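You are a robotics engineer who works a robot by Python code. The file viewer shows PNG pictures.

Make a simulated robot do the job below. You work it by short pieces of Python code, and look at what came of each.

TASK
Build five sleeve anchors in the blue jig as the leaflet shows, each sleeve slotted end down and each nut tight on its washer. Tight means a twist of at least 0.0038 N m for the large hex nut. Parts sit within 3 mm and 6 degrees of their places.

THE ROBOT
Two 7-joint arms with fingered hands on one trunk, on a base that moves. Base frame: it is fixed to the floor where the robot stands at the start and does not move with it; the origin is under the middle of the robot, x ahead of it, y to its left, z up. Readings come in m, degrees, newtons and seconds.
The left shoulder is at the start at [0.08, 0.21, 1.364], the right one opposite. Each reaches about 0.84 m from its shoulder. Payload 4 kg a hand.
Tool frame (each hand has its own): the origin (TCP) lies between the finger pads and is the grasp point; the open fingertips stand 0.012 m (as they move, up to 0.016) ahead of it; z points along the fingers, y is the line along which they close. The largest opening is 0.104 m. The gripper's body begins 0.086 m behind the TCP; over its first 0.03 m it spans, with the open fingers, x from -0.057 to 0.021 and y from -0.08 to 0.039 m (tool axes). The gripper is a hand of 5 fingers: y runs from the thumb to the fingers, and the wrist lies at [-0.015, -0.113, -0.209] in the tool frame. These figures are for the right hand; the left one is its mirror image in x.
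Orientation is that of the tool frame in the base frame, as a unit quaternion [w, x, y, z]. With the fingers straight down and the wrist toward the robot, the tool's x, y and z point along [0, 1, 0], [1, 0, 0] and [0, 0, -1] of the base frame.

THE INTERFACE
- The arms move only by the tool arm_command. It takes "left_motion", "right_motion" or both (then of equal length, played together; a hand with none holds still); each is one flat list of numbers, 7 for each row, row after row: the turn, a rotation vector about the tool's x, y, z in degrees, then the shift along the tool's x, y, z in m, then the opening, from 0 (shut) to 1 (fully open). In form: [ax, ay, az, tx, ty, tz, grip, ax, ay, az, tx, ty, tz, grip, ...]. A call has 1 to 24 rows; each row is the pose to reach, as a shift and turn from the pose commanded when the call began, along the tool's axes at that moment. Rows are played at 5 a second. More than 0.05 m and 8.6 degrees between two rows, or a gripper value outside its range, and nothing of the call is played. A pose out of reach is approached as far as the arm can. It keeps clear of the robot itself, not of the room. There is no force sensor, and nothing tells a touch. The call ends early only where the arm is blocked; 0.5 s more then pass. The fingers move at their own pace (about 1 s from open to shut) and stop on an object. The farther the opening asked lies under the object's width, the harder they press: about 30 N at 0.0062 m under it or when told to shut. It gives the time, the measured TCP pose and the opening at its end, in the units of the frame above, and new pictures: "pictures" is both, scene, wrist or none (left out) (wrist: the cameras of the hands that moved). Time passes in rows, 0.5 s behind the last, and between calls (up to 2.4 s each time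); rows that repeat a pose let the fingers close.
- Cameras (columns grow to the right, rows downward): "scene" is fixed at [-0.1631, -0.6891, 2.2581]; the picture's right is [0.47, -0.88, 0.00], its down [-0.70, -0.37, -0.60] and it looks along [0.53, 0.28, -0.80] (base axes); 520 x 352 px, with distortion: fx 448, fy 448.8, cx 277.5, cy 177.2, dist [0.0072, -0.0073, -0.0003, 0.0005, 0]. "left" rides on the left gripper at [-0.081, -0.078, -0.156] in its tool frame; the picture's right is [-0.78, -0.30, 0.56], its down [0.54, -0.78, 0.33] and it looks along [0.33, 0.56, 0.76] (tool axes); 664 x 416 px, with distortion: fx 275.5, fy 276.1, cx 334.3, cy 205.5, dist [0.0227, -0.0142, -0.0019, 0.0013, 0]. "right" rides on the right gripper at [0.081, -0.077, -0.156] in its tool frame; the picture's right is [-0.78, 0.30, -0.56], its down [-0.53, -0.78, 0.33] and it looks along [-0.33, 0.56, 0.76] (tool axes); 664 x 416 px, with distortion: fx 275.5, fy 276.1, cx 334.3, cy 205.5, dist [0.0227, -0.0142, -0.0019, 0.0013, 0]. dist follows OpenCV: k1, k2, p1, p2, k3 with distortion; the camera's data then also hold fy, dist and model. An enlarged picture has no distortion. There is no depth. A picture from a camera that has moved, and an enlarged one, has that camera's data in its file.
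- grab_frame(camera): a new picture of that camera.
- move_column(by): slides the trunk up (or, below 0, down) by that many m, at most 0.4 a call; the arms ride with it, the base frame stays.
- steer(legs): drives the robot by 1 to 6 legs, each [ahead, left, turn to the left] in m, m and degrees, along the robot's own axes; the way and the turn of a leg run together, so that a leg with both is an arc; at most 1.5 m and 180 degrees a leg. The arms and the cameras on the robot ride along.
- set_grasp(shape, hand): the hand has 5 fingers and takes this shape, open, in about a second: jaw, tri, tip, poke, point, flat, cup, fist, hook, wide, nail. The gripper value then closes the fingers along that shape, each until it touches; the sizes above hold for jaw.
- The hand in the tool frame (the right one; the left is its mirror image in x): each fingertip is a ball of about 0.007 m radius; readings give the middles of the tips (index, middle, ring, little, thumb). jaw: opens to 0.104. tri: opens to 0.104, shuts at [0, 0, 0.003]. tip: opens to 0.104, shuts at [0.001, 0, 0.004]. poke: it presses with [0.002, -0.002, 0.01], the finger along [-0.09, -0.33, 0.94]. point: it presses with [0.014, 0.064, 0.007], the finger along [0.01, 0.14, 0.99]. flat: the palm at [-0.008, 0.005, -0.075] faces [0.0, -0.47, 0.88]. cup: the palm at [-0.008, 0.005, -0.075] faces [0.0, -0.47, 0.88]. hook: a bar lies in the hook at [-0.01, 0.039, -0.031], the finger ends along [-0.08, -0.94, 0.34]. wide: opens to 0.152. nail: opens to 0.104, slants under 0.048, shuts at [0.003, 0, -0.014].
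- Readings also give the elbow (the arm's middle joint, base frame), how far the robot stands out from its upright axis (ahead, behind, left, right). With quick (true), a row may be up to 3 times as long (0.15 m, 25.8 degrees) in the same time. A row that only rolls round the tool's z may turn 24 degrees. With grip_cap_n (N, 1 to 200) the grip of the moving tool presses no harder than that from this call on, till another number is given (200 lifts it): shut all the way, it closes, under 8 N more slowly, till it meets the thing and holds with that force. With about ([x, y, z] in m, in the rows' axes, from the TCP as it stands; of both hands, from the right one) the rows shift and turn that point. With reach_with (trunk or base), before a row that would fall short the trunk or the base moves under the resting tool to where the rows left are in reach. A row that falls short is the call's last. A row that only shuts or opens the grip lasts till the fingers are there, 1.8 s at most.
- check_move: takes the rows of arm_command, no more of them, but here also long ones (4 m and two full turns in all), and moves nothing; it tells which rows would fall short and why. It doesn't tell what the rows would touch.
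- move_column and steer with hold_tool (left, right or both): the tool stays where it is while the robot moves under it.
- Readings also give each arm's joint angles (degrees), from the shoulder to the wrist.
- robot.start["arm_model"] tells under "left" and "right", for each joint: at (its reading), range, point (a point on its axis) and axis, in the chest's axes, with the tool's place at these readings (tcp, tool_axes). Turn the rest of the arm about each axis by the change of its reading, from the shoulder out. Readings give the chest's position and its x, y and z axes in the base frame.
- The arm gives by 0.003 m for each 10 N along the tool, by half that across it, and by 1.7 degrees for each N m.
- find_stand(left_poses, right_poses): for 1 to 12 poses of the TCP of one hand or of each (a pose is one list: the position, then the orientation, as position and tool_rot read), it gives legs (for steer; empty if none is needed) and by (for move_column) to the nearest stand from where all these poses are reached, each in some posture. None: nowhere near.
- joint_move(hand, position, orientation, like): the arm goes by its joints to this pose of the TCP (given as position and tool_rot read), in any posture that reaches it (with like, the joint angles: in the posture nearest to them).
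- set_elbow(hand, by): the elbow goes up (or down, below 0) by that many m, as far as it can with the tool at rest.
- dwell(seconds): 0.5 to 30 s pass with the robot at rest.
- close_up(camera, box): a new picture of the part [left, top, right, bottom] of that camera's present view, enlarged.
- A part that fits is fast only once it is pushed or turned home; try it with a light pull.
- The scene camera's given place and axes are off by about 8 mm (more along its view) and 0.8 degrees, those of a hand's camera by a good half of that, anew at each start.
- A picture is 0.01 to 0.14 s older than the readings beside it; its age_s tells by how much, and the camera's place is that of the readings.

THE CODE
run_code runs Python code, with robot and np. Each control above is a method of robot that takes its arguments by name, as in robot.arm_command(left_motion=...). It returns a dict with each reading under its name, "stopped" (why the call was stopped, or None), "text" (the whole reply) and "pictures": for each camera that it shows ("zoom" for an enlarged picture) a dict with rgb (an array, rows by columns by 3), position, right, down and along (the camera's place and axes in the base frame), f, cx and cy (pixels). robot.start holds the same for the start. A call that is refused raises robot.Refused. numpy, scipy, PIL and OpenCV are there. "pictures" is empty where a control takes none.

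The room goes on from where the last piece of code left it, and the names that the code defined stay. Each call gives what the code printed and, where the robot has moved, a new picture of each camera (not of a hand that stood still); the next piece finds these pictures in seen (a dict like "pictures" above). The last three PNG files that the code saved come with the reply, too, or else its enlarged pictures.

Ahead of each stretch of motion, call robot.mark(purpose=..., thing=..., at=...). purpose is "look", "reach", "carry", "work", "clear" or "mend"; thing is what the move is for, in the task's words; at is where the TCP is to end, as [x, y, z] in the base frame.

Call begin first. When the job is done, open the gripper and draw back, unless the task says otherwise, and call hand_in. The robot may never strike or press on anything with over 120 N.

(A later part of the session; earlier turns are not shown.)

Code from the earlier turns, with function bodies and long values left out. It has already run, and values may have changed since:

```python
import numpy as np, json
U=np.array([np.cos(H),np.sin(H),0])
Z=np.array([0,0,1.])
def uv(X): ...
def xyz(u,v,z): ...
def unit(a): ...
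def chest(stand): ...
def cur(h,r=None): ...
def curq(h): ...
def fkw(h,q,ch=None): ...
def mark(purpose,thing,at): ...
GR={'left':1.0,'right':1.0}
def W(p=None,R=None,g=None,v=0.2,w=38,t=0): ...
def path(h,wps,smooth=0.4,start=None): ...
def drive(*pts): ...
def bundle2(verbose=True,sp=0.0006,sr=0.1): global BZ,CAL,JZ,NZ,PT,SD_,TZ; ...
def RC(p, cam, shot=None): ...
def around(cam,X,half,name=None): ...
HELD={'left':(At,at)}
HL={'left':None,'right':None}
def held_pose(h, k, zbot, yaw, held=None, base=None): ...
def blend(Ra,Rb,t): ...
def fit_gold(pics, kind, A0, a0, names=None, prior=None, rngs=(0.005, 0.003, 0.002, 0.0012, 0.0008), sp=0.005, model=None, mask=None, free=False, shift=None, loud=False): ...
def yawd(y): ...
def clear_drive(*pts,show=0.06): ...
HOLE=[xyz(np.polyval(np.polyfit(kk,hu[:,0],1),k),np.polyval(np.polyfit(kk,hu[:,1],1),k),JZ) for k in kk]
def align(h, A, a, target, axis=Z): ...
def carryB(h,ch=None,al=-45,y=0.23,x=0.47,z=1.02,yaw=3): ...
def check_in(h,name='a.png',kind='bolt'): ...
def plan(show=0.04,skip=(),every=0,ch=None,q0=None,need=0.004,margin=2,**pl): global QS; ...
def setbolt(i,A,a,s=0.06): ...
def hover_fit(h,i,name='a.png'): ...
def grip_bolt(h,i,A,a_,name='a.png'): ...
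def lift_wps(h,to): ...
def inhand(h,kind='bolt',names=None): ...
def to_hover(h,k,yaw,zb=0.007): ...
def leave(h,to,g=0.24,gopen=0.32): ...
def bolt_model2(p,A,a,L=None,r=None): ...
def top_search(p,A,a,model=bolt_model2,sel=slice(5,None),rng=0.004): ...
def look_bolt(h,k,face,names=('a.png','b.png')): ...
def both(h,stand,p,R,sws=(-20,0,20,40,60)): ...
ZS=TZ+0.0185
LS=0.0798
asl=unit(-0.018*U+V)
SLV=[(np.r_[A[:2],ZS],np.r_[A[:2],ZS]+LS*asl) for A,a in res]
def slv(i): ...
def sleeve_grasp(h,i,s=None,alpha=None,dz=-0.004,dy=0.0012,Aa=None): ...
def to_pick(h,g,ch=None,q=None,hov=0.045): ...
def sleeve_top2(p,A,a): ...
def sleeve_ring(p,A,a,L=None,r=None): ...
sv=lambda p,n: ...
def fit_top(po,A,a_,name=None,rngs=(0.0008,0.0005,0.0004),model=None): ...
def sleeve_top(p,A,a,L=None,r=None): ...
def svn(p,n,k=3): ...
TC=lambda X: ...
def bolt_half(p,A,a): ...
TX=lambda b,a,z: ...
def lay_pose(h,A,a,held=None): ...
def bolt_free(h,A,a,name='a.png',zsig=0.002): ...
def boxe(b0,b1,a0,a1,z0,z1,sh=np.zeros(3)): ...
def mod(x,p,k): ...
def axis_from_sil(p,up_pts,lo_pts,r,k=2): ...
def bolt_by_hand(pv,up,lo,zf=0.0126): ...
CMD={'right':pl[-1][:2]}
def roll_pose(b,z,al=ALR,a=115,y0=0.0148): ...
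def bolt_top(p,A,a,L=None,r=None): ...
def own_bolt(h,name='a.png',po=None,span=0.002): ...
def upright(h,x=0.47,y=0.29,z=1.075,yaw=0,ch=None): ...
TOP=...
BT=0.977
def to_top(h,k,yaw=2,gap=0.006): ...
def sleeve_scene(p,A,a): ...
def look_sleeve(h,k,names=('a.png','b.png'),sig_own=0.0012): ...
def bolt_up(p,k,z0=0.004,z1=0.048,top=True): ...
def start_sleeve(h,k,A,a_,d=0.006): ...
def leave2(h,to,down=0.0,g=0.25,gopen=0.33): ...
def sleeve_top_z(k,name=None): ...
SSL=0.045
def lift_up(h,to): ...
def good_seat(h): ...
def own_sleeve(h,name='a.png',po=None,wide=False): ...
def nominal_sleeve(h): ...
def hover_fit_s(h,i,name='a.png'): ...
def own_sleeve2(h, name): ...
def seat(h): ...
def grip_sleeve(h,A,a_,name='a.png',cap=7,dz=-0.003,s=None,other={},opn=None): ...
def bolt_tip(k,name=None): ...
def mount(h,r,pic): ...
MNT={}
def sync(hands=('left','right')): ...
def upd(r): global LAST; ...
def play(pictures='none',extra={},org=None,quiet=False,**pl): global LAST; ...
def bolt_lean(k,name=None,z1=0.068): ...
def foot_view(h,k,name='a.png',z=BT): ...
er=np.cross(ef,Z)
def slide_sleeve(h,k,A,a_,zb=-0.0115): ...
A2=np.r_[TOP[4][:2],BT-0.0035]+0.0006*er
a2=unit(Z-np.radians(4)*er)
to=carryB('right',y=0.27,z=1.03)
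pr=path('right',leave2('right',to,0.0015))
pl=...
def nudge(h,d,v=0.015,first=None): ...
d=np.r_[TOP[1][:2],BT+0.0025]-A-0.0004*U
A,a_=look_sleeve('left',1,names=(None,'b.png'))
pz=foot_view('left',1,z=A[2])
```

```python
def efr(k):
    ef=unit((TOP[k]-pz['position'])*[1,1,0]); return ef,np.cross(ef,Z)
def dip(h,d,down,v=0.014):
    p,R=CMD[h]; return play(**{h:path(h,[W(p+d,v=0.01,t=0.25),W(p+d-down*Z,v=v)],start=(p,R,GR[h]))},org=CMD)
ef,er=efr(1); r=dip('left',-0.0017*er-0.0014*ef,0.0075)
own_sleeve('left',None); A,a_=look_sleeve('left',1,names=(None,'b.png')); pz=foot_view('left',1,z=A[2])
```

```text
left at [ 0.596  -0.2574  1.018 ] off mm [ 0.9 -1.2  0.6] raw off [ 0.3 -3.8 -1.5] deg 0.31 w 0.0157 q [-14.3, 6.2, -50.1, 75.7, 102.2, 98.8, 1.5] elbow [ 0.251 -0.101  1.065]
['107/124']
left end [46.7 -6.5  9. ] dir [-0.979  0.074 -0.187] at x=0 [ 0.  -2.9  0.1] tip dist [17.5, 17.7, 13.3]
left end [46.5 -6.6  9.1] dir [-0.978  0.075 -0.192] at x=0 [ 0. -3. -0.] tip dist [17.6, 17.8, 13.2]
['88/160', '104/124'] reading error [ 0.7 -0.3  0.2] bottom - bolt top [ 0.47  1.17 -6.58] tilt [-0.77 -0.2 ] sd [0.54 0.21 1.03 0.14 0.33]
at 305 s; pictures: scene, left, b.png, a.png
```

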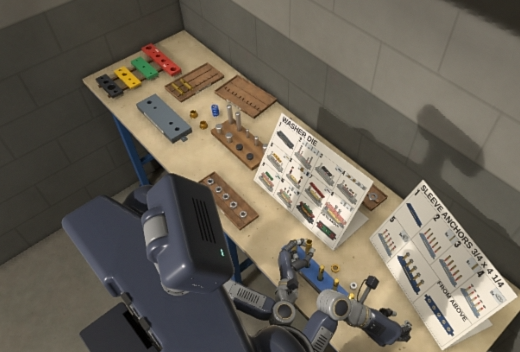

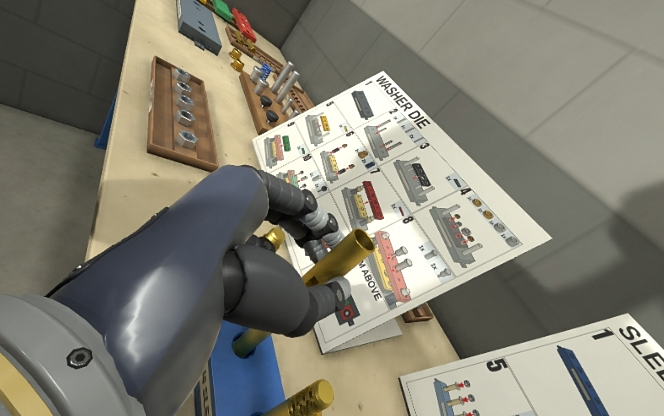

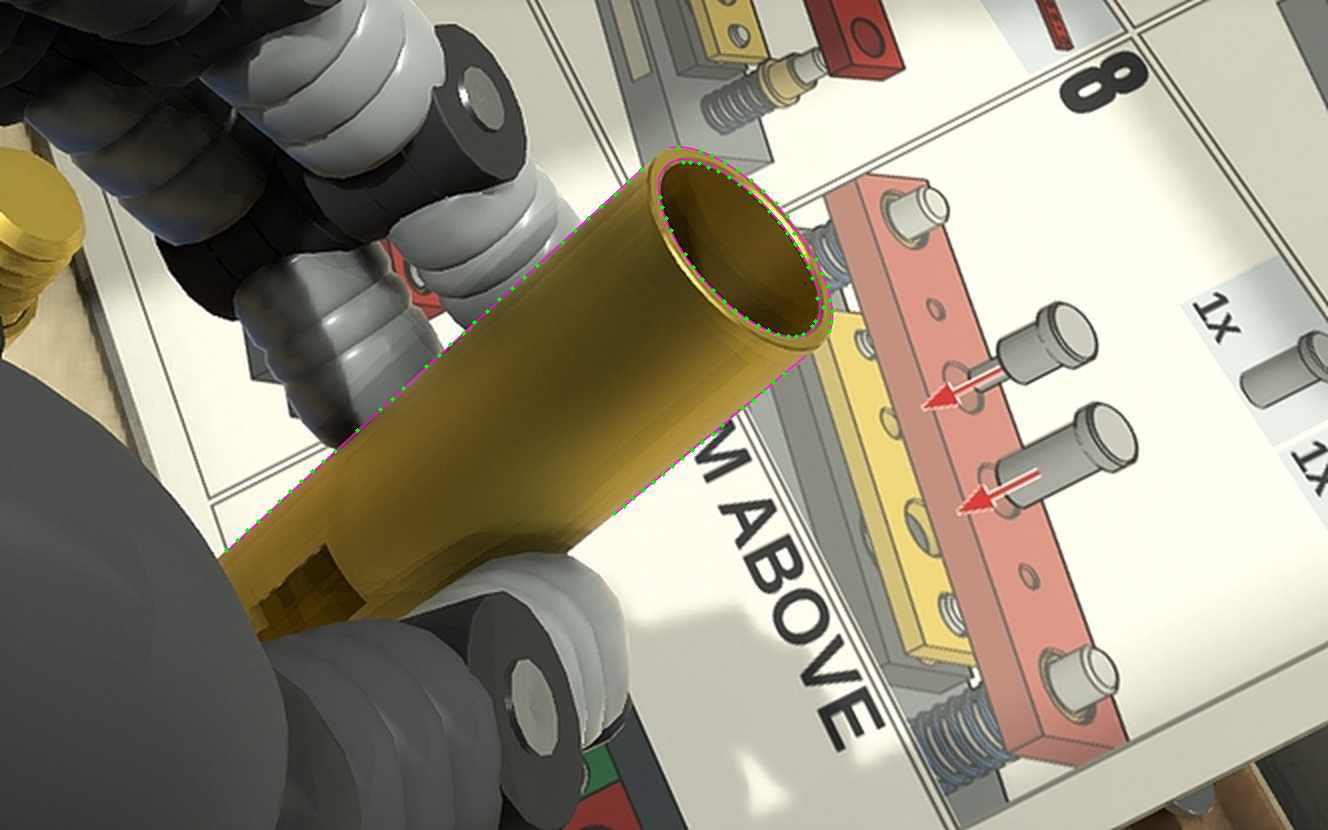

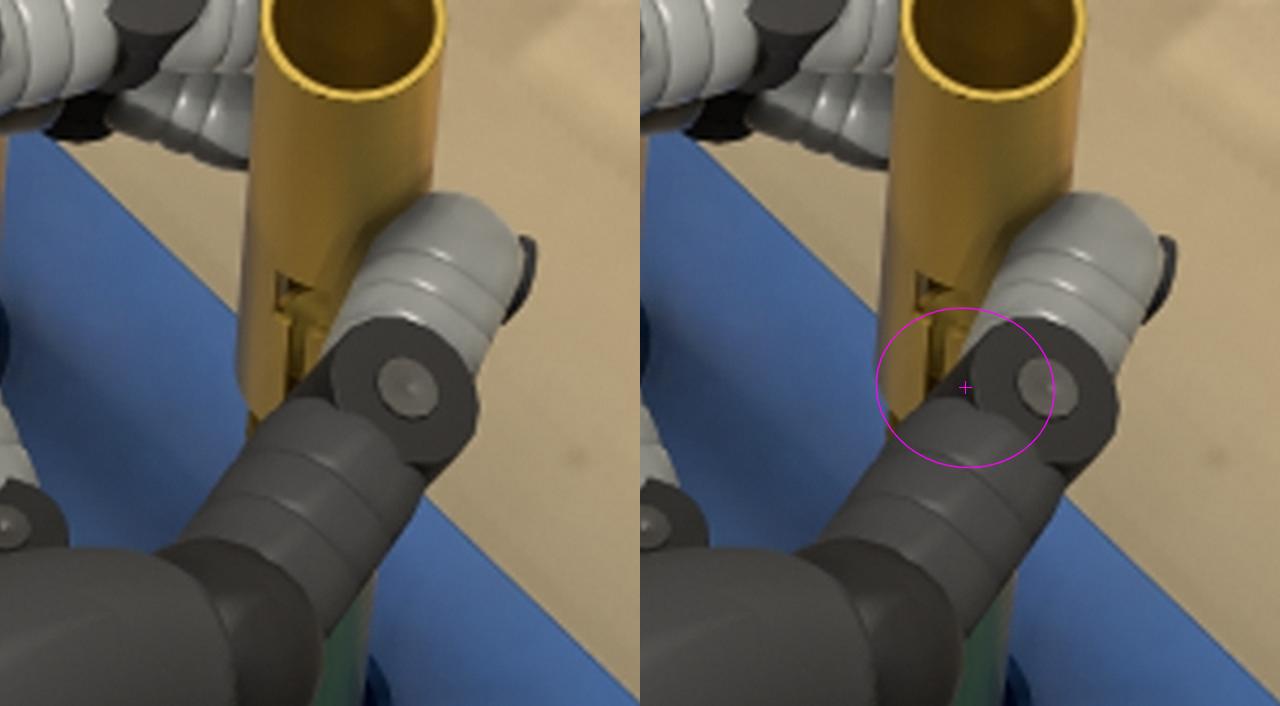

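```python
A2=np.r_[TOP[1][:2],A[2]+0.0015]
pl=slide_sleeve('left',1,A2,a_)
if plan(left=pl,margin=0,skip=('b1',),need=0.001):
    r=play(left=pl); check_in('left',kind='sleeve')
```

```text
left 15 rows; end q [-21.  12. -51.  55. 112.  98.  19.] miss 0.0 limit margin 17.0 (j6 row 14) max step 3.0
clearance: [('left hand jig', 11, 14), ('left hand b0', 15, 8), ('left hand b2', 23, 14), ('left hand table', 28, 14)]
15 rows: every row is in reach
left at [ 0.5969 -0.2587  0.9313] off mm [ 0.7 -1.4  1.2] raw off [ 0.7 -2.2 -2. ] deg 0.39 w 0.0136 q [-22.3, 11.7, -49.5, 54.1, 111.5, 98.8, 19.4] elbow [ 0.276 -0.119  1.067]
at 308 s; pictures: scene, left, a.png
```

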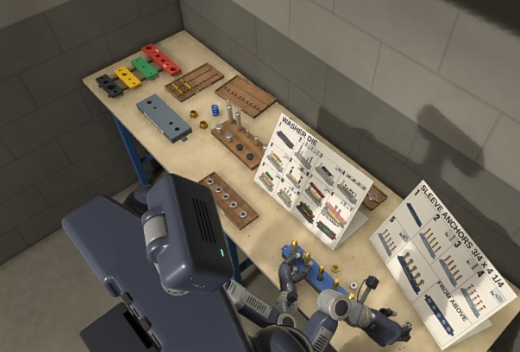

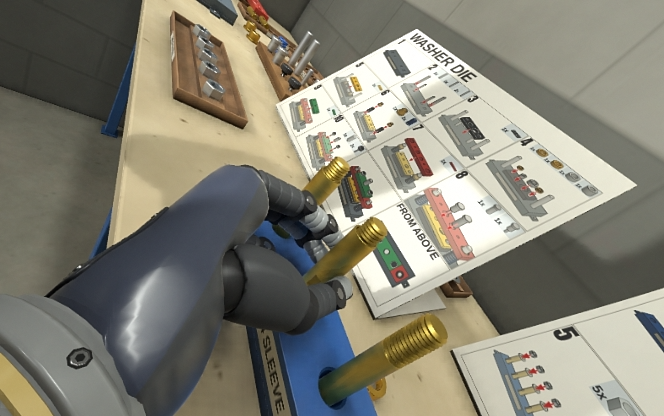

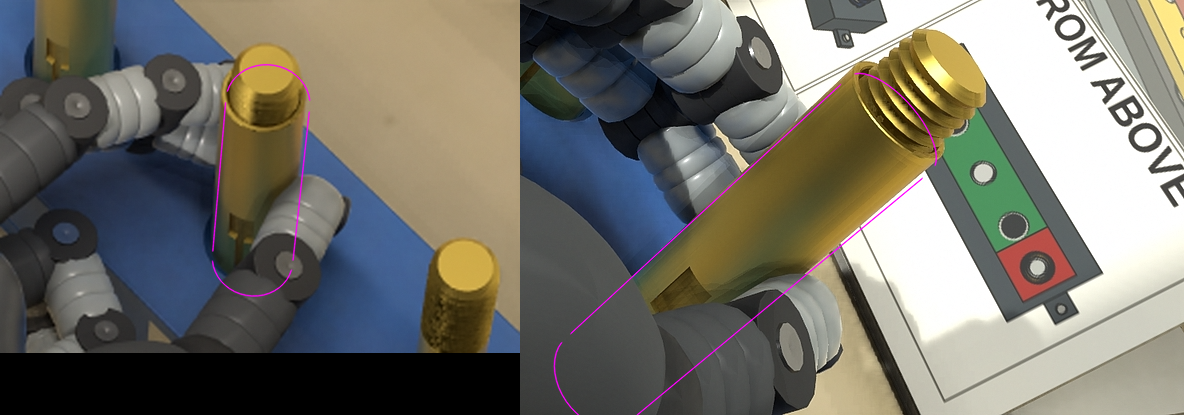

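```python
to=carryB('left',y=0.30,z=1.03)
pl=path('left',leave2('left',to,0.002))
assert plan(left=pl,margin=0,skip=('b1',),need=0.001)
mark('clear','sleeve',to[0]); r=play(left=pl); sleeve_top_z(1)
ps=RC(around('scene',[xyz(0.76,0.72,TZ),xyz(0.84,0.81,TZ+0.02),xyz(0.76,0.81,TZ+0.02),xyz(0.84,0.72,TZ)],0.02),'scene')
for i in (0,1):
    A,B=SLV[i]; A2,a2,info=fit_gold([ps],'sleeve',A,asl,prior=lambda A,a:np.r_[a[2]/0.001,(A[2]-ZS)/0.0001],names=['c.png']); print(i,(uv(A2-A)*1000).round(1),uv(a2).round(3),info); SLV[i]=(A2,A2+LS*a2)
gR=sleeve_grasp('right',0,dz=-0.002); gL=sleeve_grasp('left',1,dz=-0.003)
st=(0.31,0.75,0); ch=chest((*st,1.364))
plR=path('right',to_pick('right',gR,ch,curq('right'))+[W(*gR,v=0.05)],start=(*fkw('right',curq('right'),ch),0.25))
ok=plan(right=plR,ch=ch,margin=2)
if ok and clear_drive((0.17,0.40,0),st)>0.02:
    mark('reach','sleeve',gR[0]); r=drive((0.17,0.40,0),st)
    w=to_pick('right',gR); w[-1]['g']=0.23; plR=path('right',w)
    if plan(right=plR,margin=0):
        r=play(right=plR); A,a_=hover_fit_s('right',0)
```

```text
left 18 rows; end q [  4.  -4. -11. 110. 133.  73. -64.] miss 0.0 limit margin 14.0 (j6 row 7) max step 12.0
clearance: [('left hand jig', 10, 2), ('left hand b0', 11, 5), ('left hand b2', 16, 5), ('left hand table', 27, 2)]
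18 rows: every row is in reach
left at [ 0.6189 -0.0226  1.0285] off mm [ 0.8  1.2 -1.5] raw off [ 0.6 -0.1 -1.6] deg 0.37 w 0.0248 q [4.5, -4.8, -11.5, 110.1, 133.4, 73.1, -63.8] elbow [ 0.182 -0.113  1.069]
1 top offset [ 0.9  0.2 81.5] bolt shows mm 14.5 40
0 [-0.7 -1.2  0. ] [-0.007  1.     0.   ] ['114/118']
1 [-0.6 -1.4  0. ] [-0.009  1.     0.   ] ['112/115']
right 20 rows; end q [ -30.   17.  -15.   74.  153.   68. -133.] miss 0.0 limit margin 10.0 (j5 row 14) max step 7.0
clearance: [('right hand table', 9, 19), ('L wrist R wrist', 37, 14)]
drive clearance: [('right hand b4', 37), ('right hand b3', 39), ('right hand b1', 39), ('right hand b0', 39), ('right hand b2', 40), ('right hand posts', 53)]
stand (array([0.3122, 0.7467, 1.3645]), np.float64(-0.2827992545673513), [0.5398, 0.5997, -20.0])
right 15 rows; end q [ -30.   18.  -15.   80.  154.   76. -136.] miss 0.0 limit margin 10.0 (j5 row 14) max step 7.0
clearance: [('L wrist R wrist', 29, 14)]
15 rows: every row is in reach
right at [0.7791 0.7692 0.9259] off mm [ 1.1 -0.1 -0.4] raw off [-0.3 -0.4  0.7] deg 0.2 w 0.027 q [-29.8, 18.1, -15.9, 80.9, 154.1, 76.0, -135.7] elbow [0.455 0.568 1.076]
own camera sees it off by [1.5 1.5 1.9] [-0.009  1.     0.   ] ['86/86']
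at 323 s; pictures: scene, right, left, c.png, a.png
```

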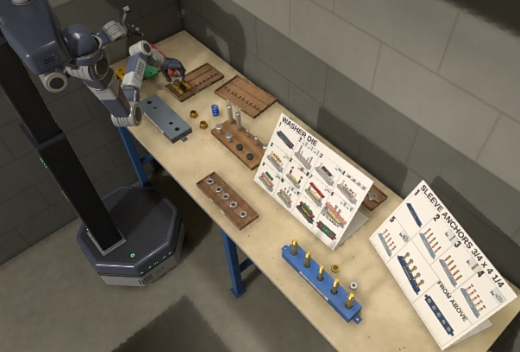

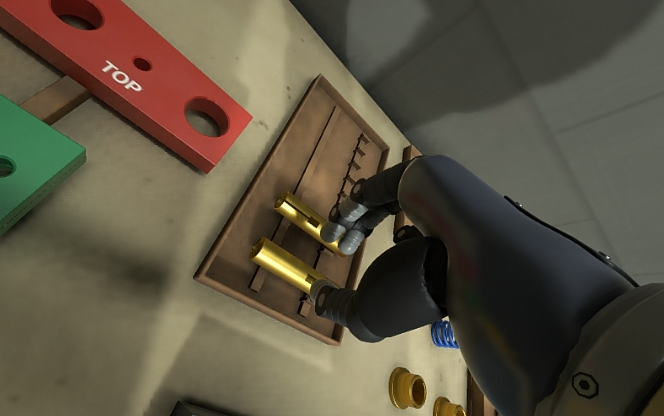

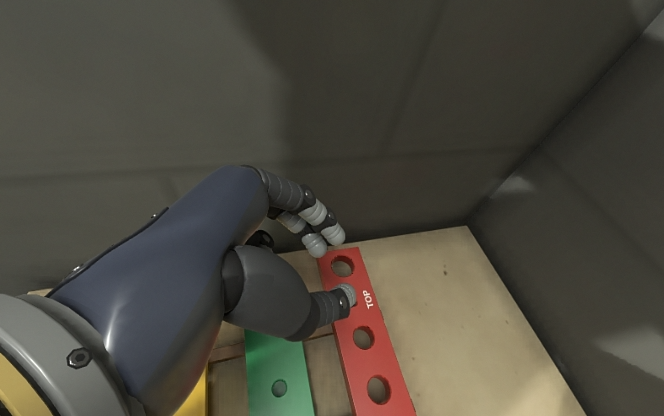

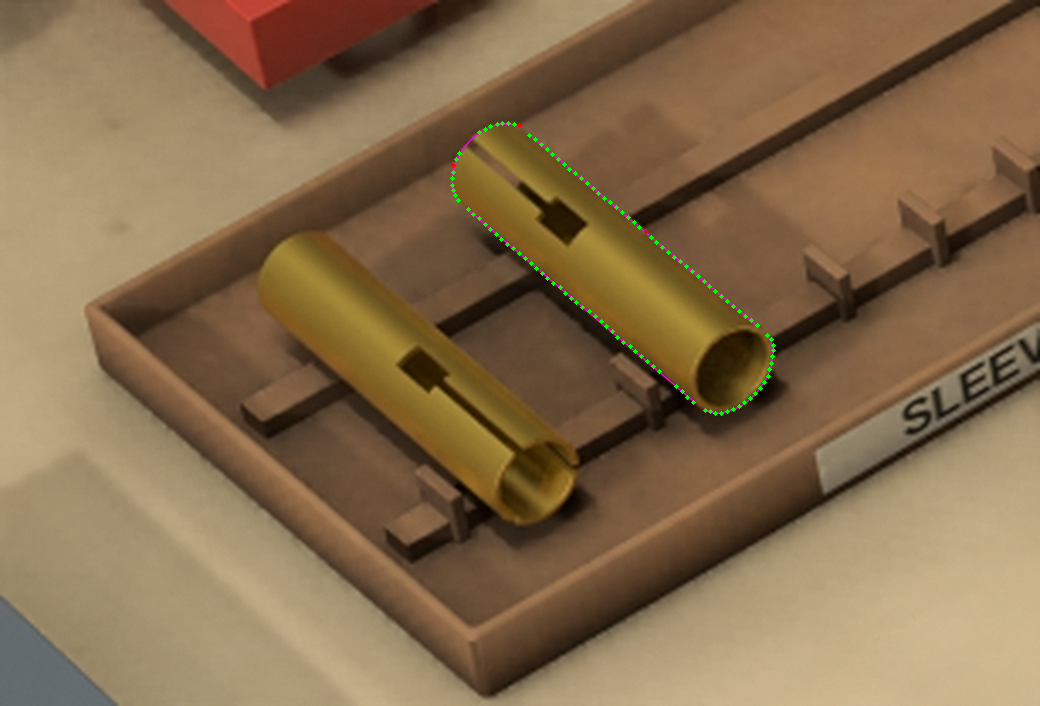

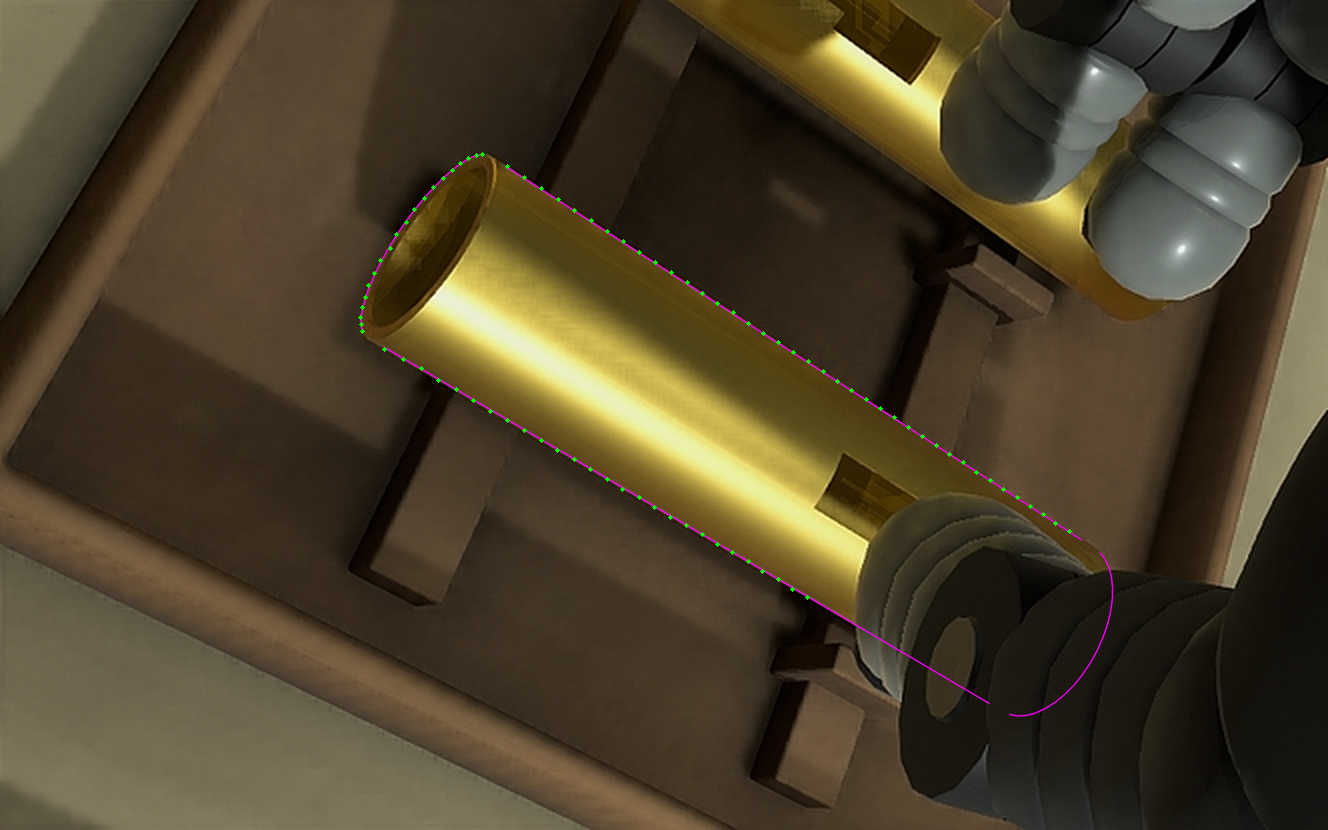

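```python
def grip_sleeve(h,A,a_,name='a.png',cap=7,dz=-0.003,s=None,other={},opn=None):
    s=s or SSL; c=A+s*a_; p,R=cur(h); e=c-(p+R@MNT[h][0]); c=c+e*((ZS-c[2])/2)/e[2]; a_=unit(a_*[1,1,0]); A=c-s*a_
    g=sleeve_grasp(h,None,s=s,Aa=(A,a_),dz=dz)
    pl=path(h,([W(g=opn,t=0.6)] if opn else [])+[W(g[0]+0.022*Z,g[1],v=0.06),W(g[0]+0.012*Z,v=0.05),W(*g,v=0.035),W(t=0.2)]); pl+=[(*g,0.0)]
    assert plan(**{h:pl},**other,margin=0,need=0.002)
    r=play(**{h:pl},**other,extra=dict(grip_cap_n=cap)); print(r[h+'_fingertips'])
    nominal_sleeve(h); HELD[h]=(HELD[h][0]+(SSL-s)*HELD[h][1],HELD[h][1]); HL[h]=(*HELD[h],LS,0.0095); out=own_sleeve2(h,name); seat(h); return out
A,a_=grip_sleeve('right',A,a_,'b.png',dz=-0.0025,s=0.043)
```

```text
right 9 rows; end q [ -29.   17.  -16.   73.  153.   68. -132.] miss 0.0 limit margin 10.0 (j5 row 0) max step 2.0
clearance: [('right hand table', 9, 8), ('L wrist R wrist', 30, 0)]
9 rows: every row is in reach
right at [0.7774 0.7684 0.8823] off mm [-2.5  0.2  0.6] raw off [-2.7 -1.5  1. ] deg 0.2 w 0.0158 q [-29.8, 16.8, -16.1, 74.0, 152.6, 69.0, -131.8] elbow [0.452 0.562 1.071]
[[0.009, 0.0136, 0.0037], [-0.0081, 0.013, 0.0038], [-0.0245, -0.006, -0.0635], [-0.0355, -0.0065, -0.0685], [-0.0004, -0.0158, 0.0014]]
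['108/124']
right end [-41.4  -0.8   5.8] dir [ 0.989 -0.024 -0.144] at x=0 [ 0.  -1.8 -0.3] tip dist [16.4, 14.9, 14.1]
tips past the axis by 1.7 mm
at 327 s; pictures: scene, right, b.png
```

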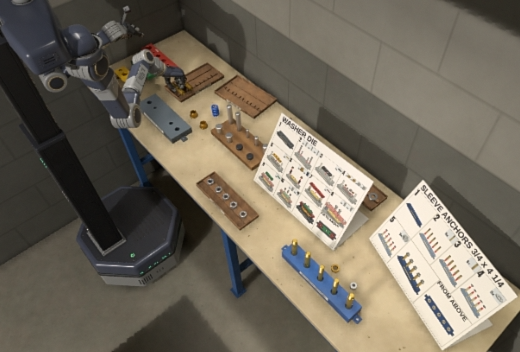

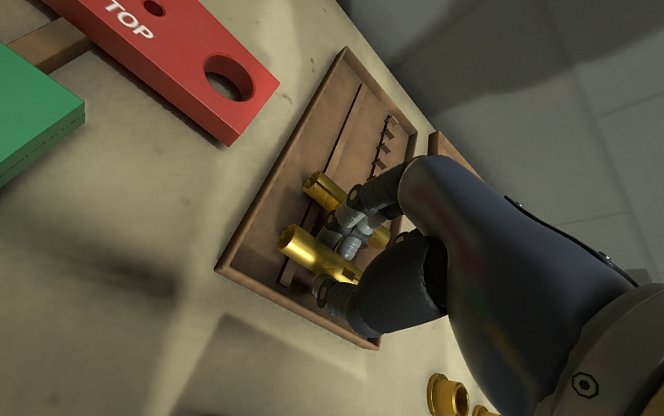

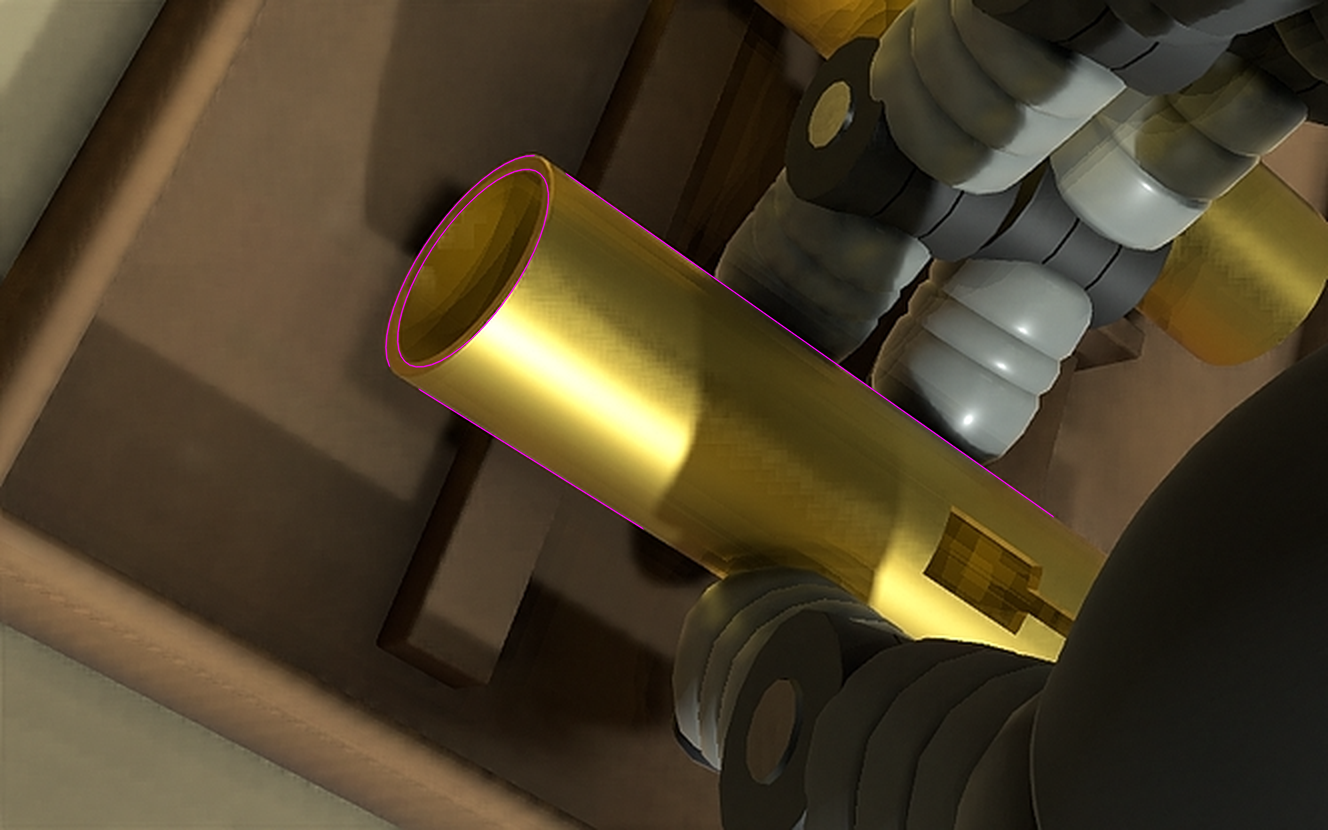

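```python
p,R=CMD['right']; mark('carry','sleeve',held_pose('right',3,JZ-0.012,-2)[0])
r=play(right=path('right',[W(p+0.010*Z,v=0.025),W(p+0.035*Z,v=0.08)],start=(p,R,0.0)),org=CMD); print(r['right_fingertips'])
assert r['right_grip_width']>0.008
own_sleeve2('right','b.png'); d=seat('right')
if d>0:
    to=upright('right',y=0.29,z=1.07); p,R=cur('right')
    plR=path('right',[W(p+0.075*Z+0.2*(to[0]-p)*[1,1,0],blend(R,to[1],0.3),v=0.15,w=42),W(*to,w=42)])
    plL=path('left',[W(t=1.0)]+to_pick('left',gL))
    if plan(right=plR,left=plL,margin=0):
        mark('reach','sleeve',gL[0]); r=play(right=plR,left=plL); A,a_=hover_fit_s('left',1); own_sleeve2('right','b.png'); seat('right')
```

```text
right at [0.7773 0.768  0.9166] off mm [-2.5 -0.2 -0.1] raw off [-3.1 -0.1  1.8] deg 0.15 w 0.0161 q [-29.8, 17.6, -15.8, 79.8, 153.9, 74.7, -135.1] elbow [0.454 0.565 1.071]
[[0.009, 0.0136, 0.0037], [-0.0081, 0.013, 0.0038], [-0.0254, -0.0042, -0.0655], [-0.0371, -0.0064, -0.0706], [-0.0004, -0.0158, 0.0014]]
['106/124']
right end [-41.6  -1.7   4.7] dir [ 0.992 -0.008 -0.129] at x=0 [ 0.  -2.1 -0.7] tip dist [16.7, 15.4, 13.9]
tips past the axis by 1.6 mm
right 17 rows; end q [-10. -18.   0. 104.  94.  47.  -4.] miss 0.0 limit margin 11.0 (j5 row 0) max step 12.0
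left 20 rows; end q [ -13.   23.  -28.   77.  161.   73. -138.] miss 0.0 limit margin 3.0 (j5 row 19) max step 7.0
clearance: [('L wrist R wrist', 36, 0)]
20 rows: every row is in reach
right at [0.7829 0.453  1.0701] off mm [ 2.2 -0.9  0.1] raw off [ 0.8 -1.7  0.7] deg 0.62 w 0.0161 q [-8.1, -18.8, -1.2, 104.8, 94.8, 46.0, -4.9] elbow [0.276 0.52  1.089]
left at [0.8234 0.7575 0.9247] off mm [-0.7 -1.6 -0.5] raw off [-1.3 -0.5 -0.7] deg 0.25 w 0.0248 q [-13.4, 21.9, -27.3, 77.3, 160.6, 72.8, -138.9] elbow [0.485 0.941 1.082]
own camera sees it off by [-1.8 -0.1  0.5] [ 0.001 -1.     0.   ] ['77/77']
['112/124']
right end [-42.1  -1.8   4.2] dir [ 0.994 -0.006 -0.113] at x=0 [ 0.  -2.1 -0.6] tip dist [16.6, 15.4, 13.9]
tips past the axis by 1.5 mm
at 333 s; pictures: scene, right, left, a.png, b.png
```

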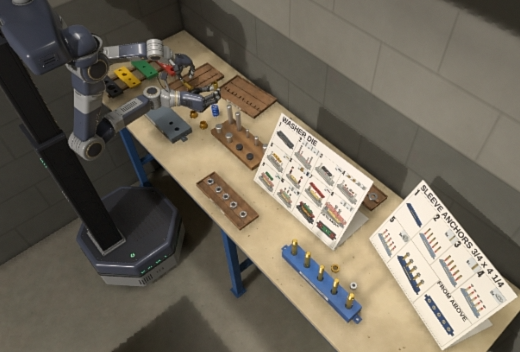

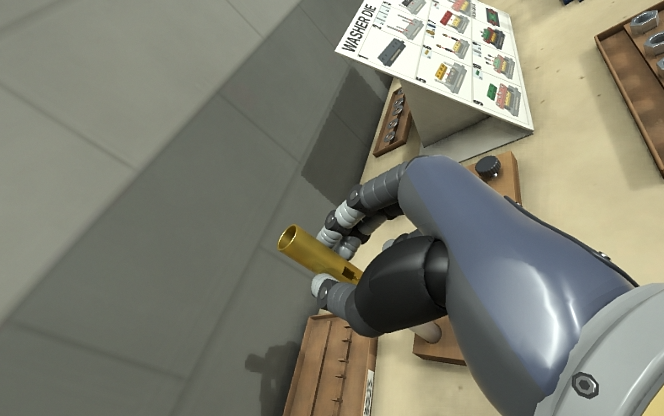

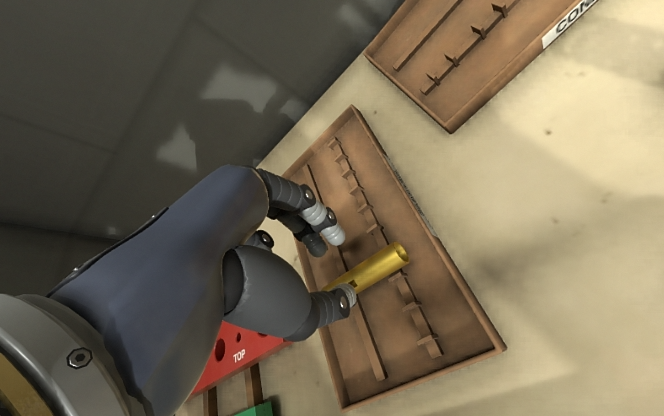

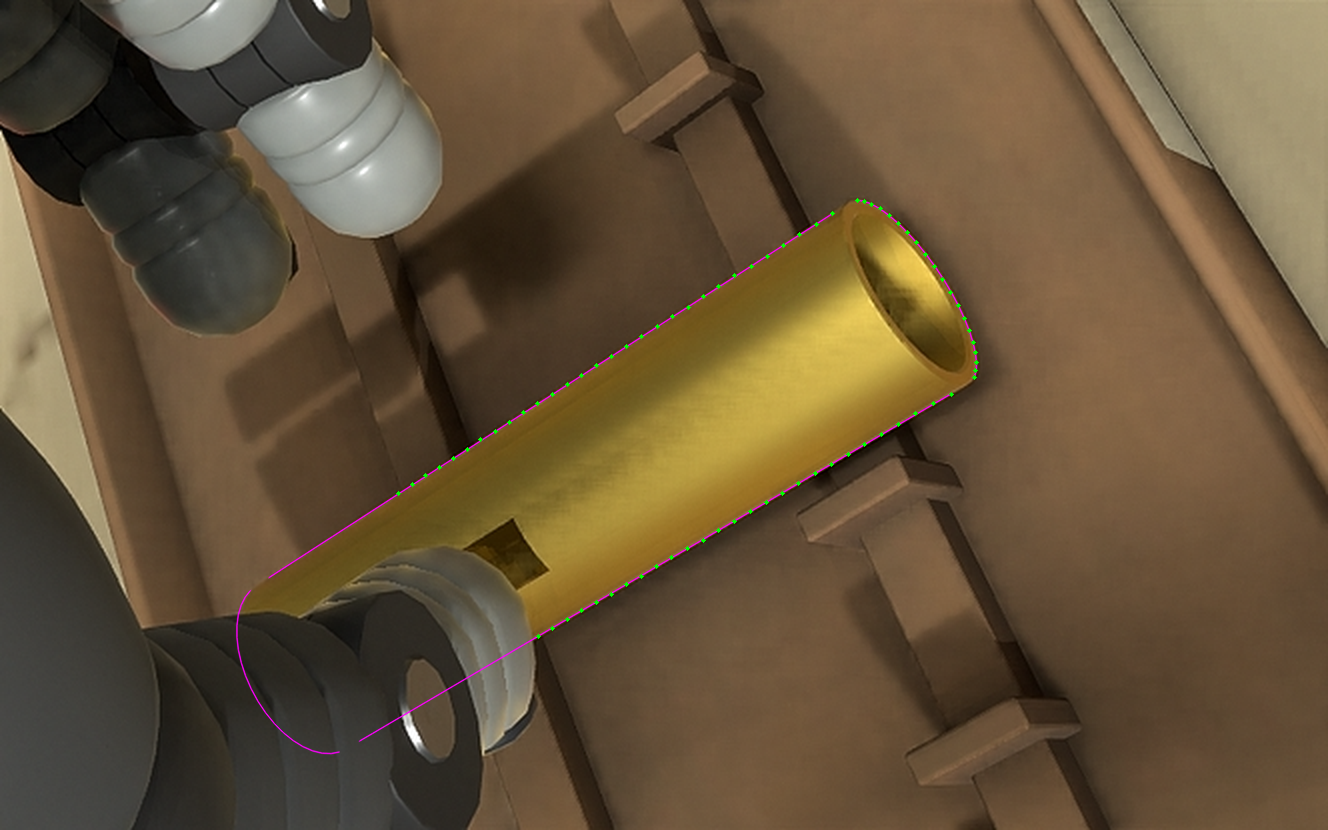

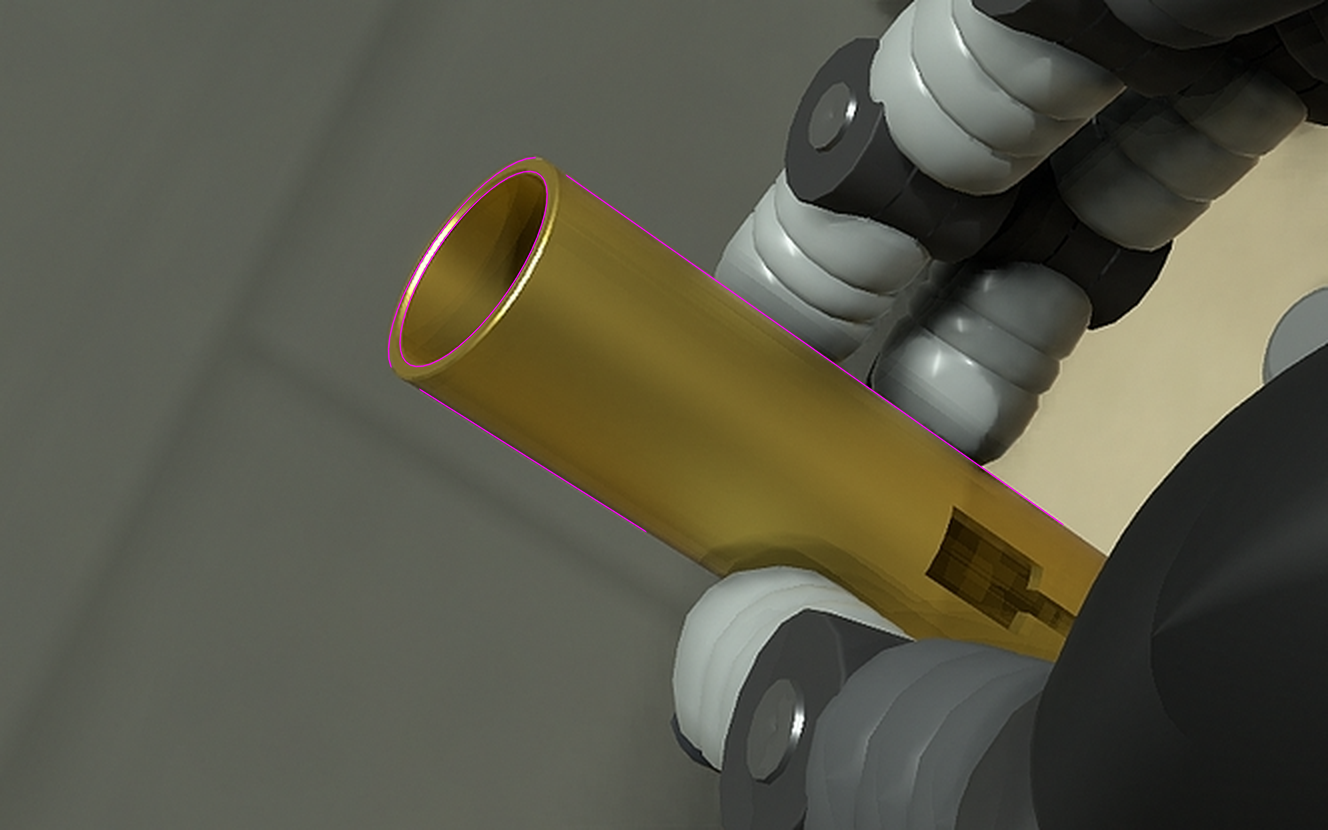

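```python
A,a_=grip_sleeve('left',A,a_,'b.png',dz=-0.003,s=0.042)
```

```text
left 9 rows; end q [ -13.   21.  -28.   70.  159.   65. -136.] miss 0.0 limit margin 3.0 (j5 row 0) max step 2.0
clearance: [('left hand table', 8, 8)]
9 rows: every row is in reach
left at [0.8225 0.7615 0.8813] off mm [ 0.4 -0.6  0.7] raw off [-0.3  0.1 -0.9] deg 0.2 w 0.0125 q [-13.4, 20.1, -27.4, 70.8, 158.7, 65.3, -135.6] elbow [0.478 0.942 1.076]
[[-0.0089, 0.0143, 0.004], [0.0095, 0.0152, 0.0039], [0.0254, -0.0075, -0.0573], [0.036, -0.0079, -0.0629], [0.0001, -0.0153, 0.0024]]
['106/124']
left end [42.9 -3.4  3.1] dir [-0.994  0.003 -0.107] at x=0 [ 0.  -3.2 -1.5] tip dist [18.6, 19.0, 12.7]
tips past the axis by -1.6 mm
at 336 s; pictures: scene, left, b.png
```

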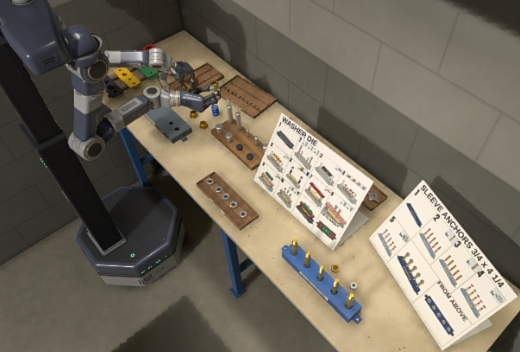

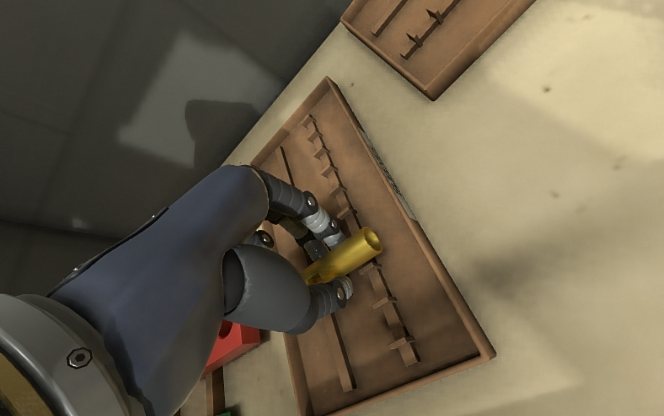

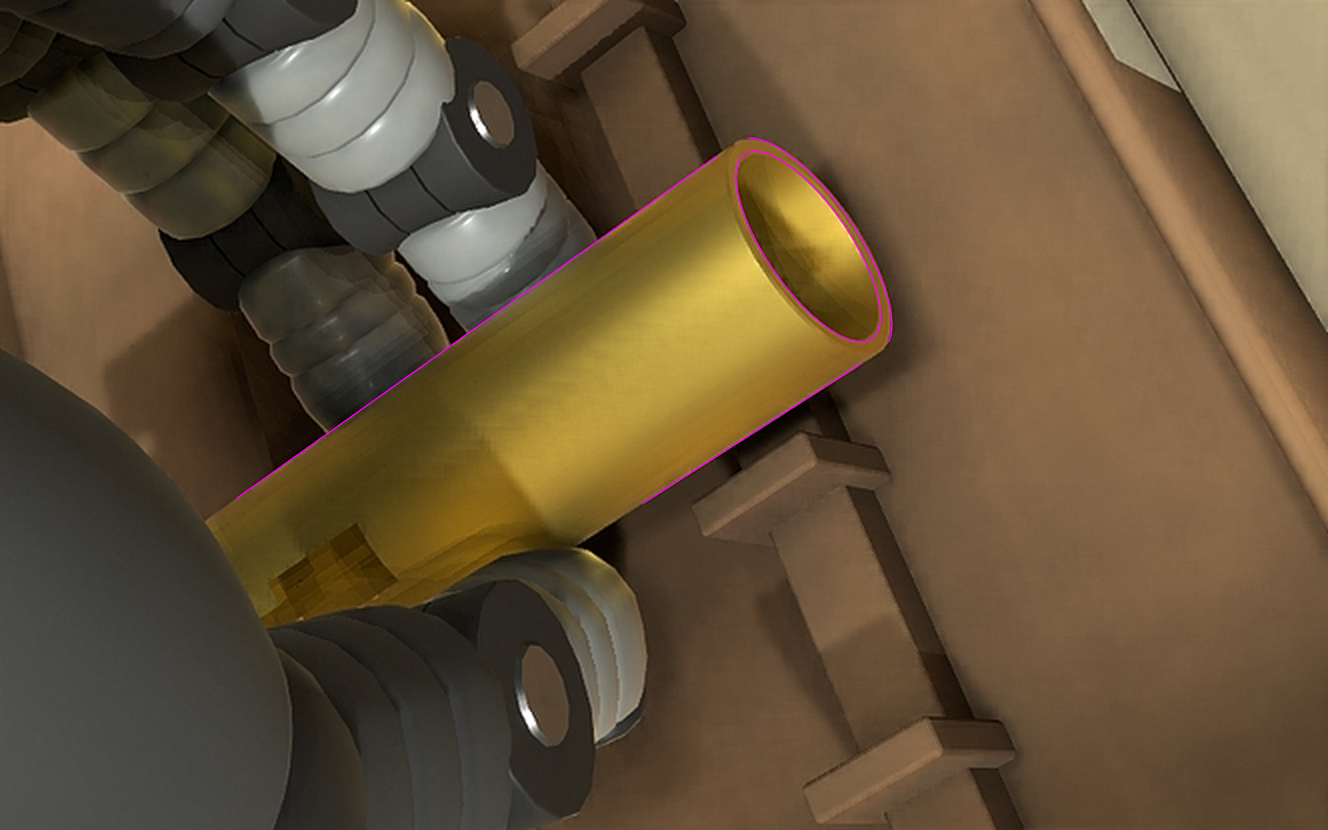

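```python
p,R=CMD['left']; mark('carry','sleeve',held_pose('left',2,JZ-0.012,0)[0])
r=play(left=path('left',[W(p+0.010*Z,v=0.025),W(p+0.035*Z,v=0.08)],start=(p,R,0.0)),org=CMD); print(r['left_fingertips'])
assert r['left_grip_width']>0.008
own_sleeve2('left','b.png'); d=seat('left'); assert d>-0.0035
to=upright('left',y=0.27,z=1.065,yaw=-15); p,R=cur('left')
pl=path('left',[W(p+0.075*Z+0.2*(to[0]-p)*[1,1,0],blend(R,to[1],0.3),v=0.15,w=42),W(*to,w=42)])
assert plan(left=pl,margin=0)
r=play(left=pl)
assert r['left_grip_width']>0.008 and r['right_grip_width']>0.008 and clear_drive((0.17,0.42,0),(0.145,-0.322,0))>0.02
r=drive((0.17,0.42,0),(0.145,-0.322,0))
own_sleeve2('left',None); seat('left'); own_sleeve2('right',None); seat('right')
pl=path('right',to_top('right',3,yaw=-2,gap=0.005))
if plan(right=pl,margin=0,need=0.002):
    mark('carry','sleeve',held_pose('right',3,JZ-0.012,-2)[0]); r=play(right=pl); own_sleeve('right',None); A,a_=look_sleeve('right',3); pz=foot_view('right',3,'c.png',z=A[2])
```

```text
left at [0.8222 0.763  0.9171] off mm [0.1 0.9 1.6] raw off [-0.4 -0.4 -0.6] deg 0.18 w 0.0126 q [-13.2, 20.8, -26.8, 76.8, 160.1, 71.2, -138.9] elbow [0.48  0.946 1.074]
[[-0.009, 0.0131, 0.0041], [0.0099, 0.0137, 0.0044], [0.0254, -0.0047, -0.0647], [0.0366, -0.0069, -0.0696], [0.0001, -0.0153, 0.0024]]
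['110/124']
left end [42.9 -4.   3.3] dir [-0.992  0.025 -0.122] at x=0 [ 0.  -2.9 -2. ] tip dist [17.3, 17.6, 13.1]
tips past the axis by 1.2 mm
left 16 rows; end q [ 55. -31. -29. 105. 135.  -8. -66.] miss 0.0 limit margin 4.0 (j5 row 0) max step 12.0
clearance: []
16 rows: every row is in reach
left at [0.7821 1.0126 1.0628] off mm [-0.9 -0.8 -2.2] raw off [-0.9 -0.1 -2.9] deg 0.32 w 0.0124 q [7.3, -24.2, -3.1, 105.0, 76.2, 18.0, 9.6] elbow [0.249 0.94  1.1  ]
drive clearance: [('right hand b0', 47), ('right hand b1', 48), ('right hand b2', 48), ('right hand b3', 50), ('right hand b4', 50), ('right held b4', 53), ('right held b3', 53), ('right held b2', 55), ('right held b0', 55), ('right held b1', 56), ('right held posts', 59)]
stand (array([ 0.1439, -0.3216,  1.3649]), np.float64(-0.09431542074569543), [0.026, -0.3505, -19.5])
['116/124']
left end [43.2 -4.   1.3] dir [-0.996  0.029 -0.079] at x=0 [ 0.  -2.7 -2.1] tip dist [17.0, 17.9, 13.4]
tips past the axis by 1.5 mm
['109/124']
right end [-42.5  -1.7   4. ] dir [ 0.994 -0.007 -0.108] at x=0 [ 0.  -2.  -0.6] tip dist [14.8, 14.8, 14.4]
tips past the axis by 3.8 mm
right 12 rows; end q [-28.   8. -35.  73. 102.  99.   8.] miss 0.0 limit margin 16.0 (j6 row 10) max step 8.0
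clearance: [('right held b3', 4, 11), ('right hand b3', 30, 11), ('right held b4', 36, 6), ('right hand b4', 39, 11)]
12 rows: every row is in reach
right at [ 0.5963 -0.3888  1.0254] off mm [ 0.3 -0.7  0.8] raw off [-0.2 -0.   0.2] deg 0.28 w 0.016 q [-26.2, 7.6, -36.5, 74.2, 101.9, 99.8, 7.2] elbow [ 0.247 -0.533  1.065]
['108/124']
right end [-42.6  -1.7   4.1] dir [ 0.994 -0.008 -0.107] at x=0 [ 0.  -2.  -0.4] tip dist [14.8, 14.8, 14.3]
right end [-42.6  -1.7   4.1] dir [ 0.994 -0.008 -0.106] at x=0 [ 0.  -2.  -0.4] tip dist [14.8, 14.8, 14.3]
['55/160', '108/124'] reading error [ 1.8 -2.   0.7] bottom - bolt top [ 1.27 -3.03  6.33] tilt [ 0.33 -0.09] sd [0.78 0.16 1.56 0.12 0.14]
at 352 s; pictures: scene, right, left, a.png, b.png, c.png
```

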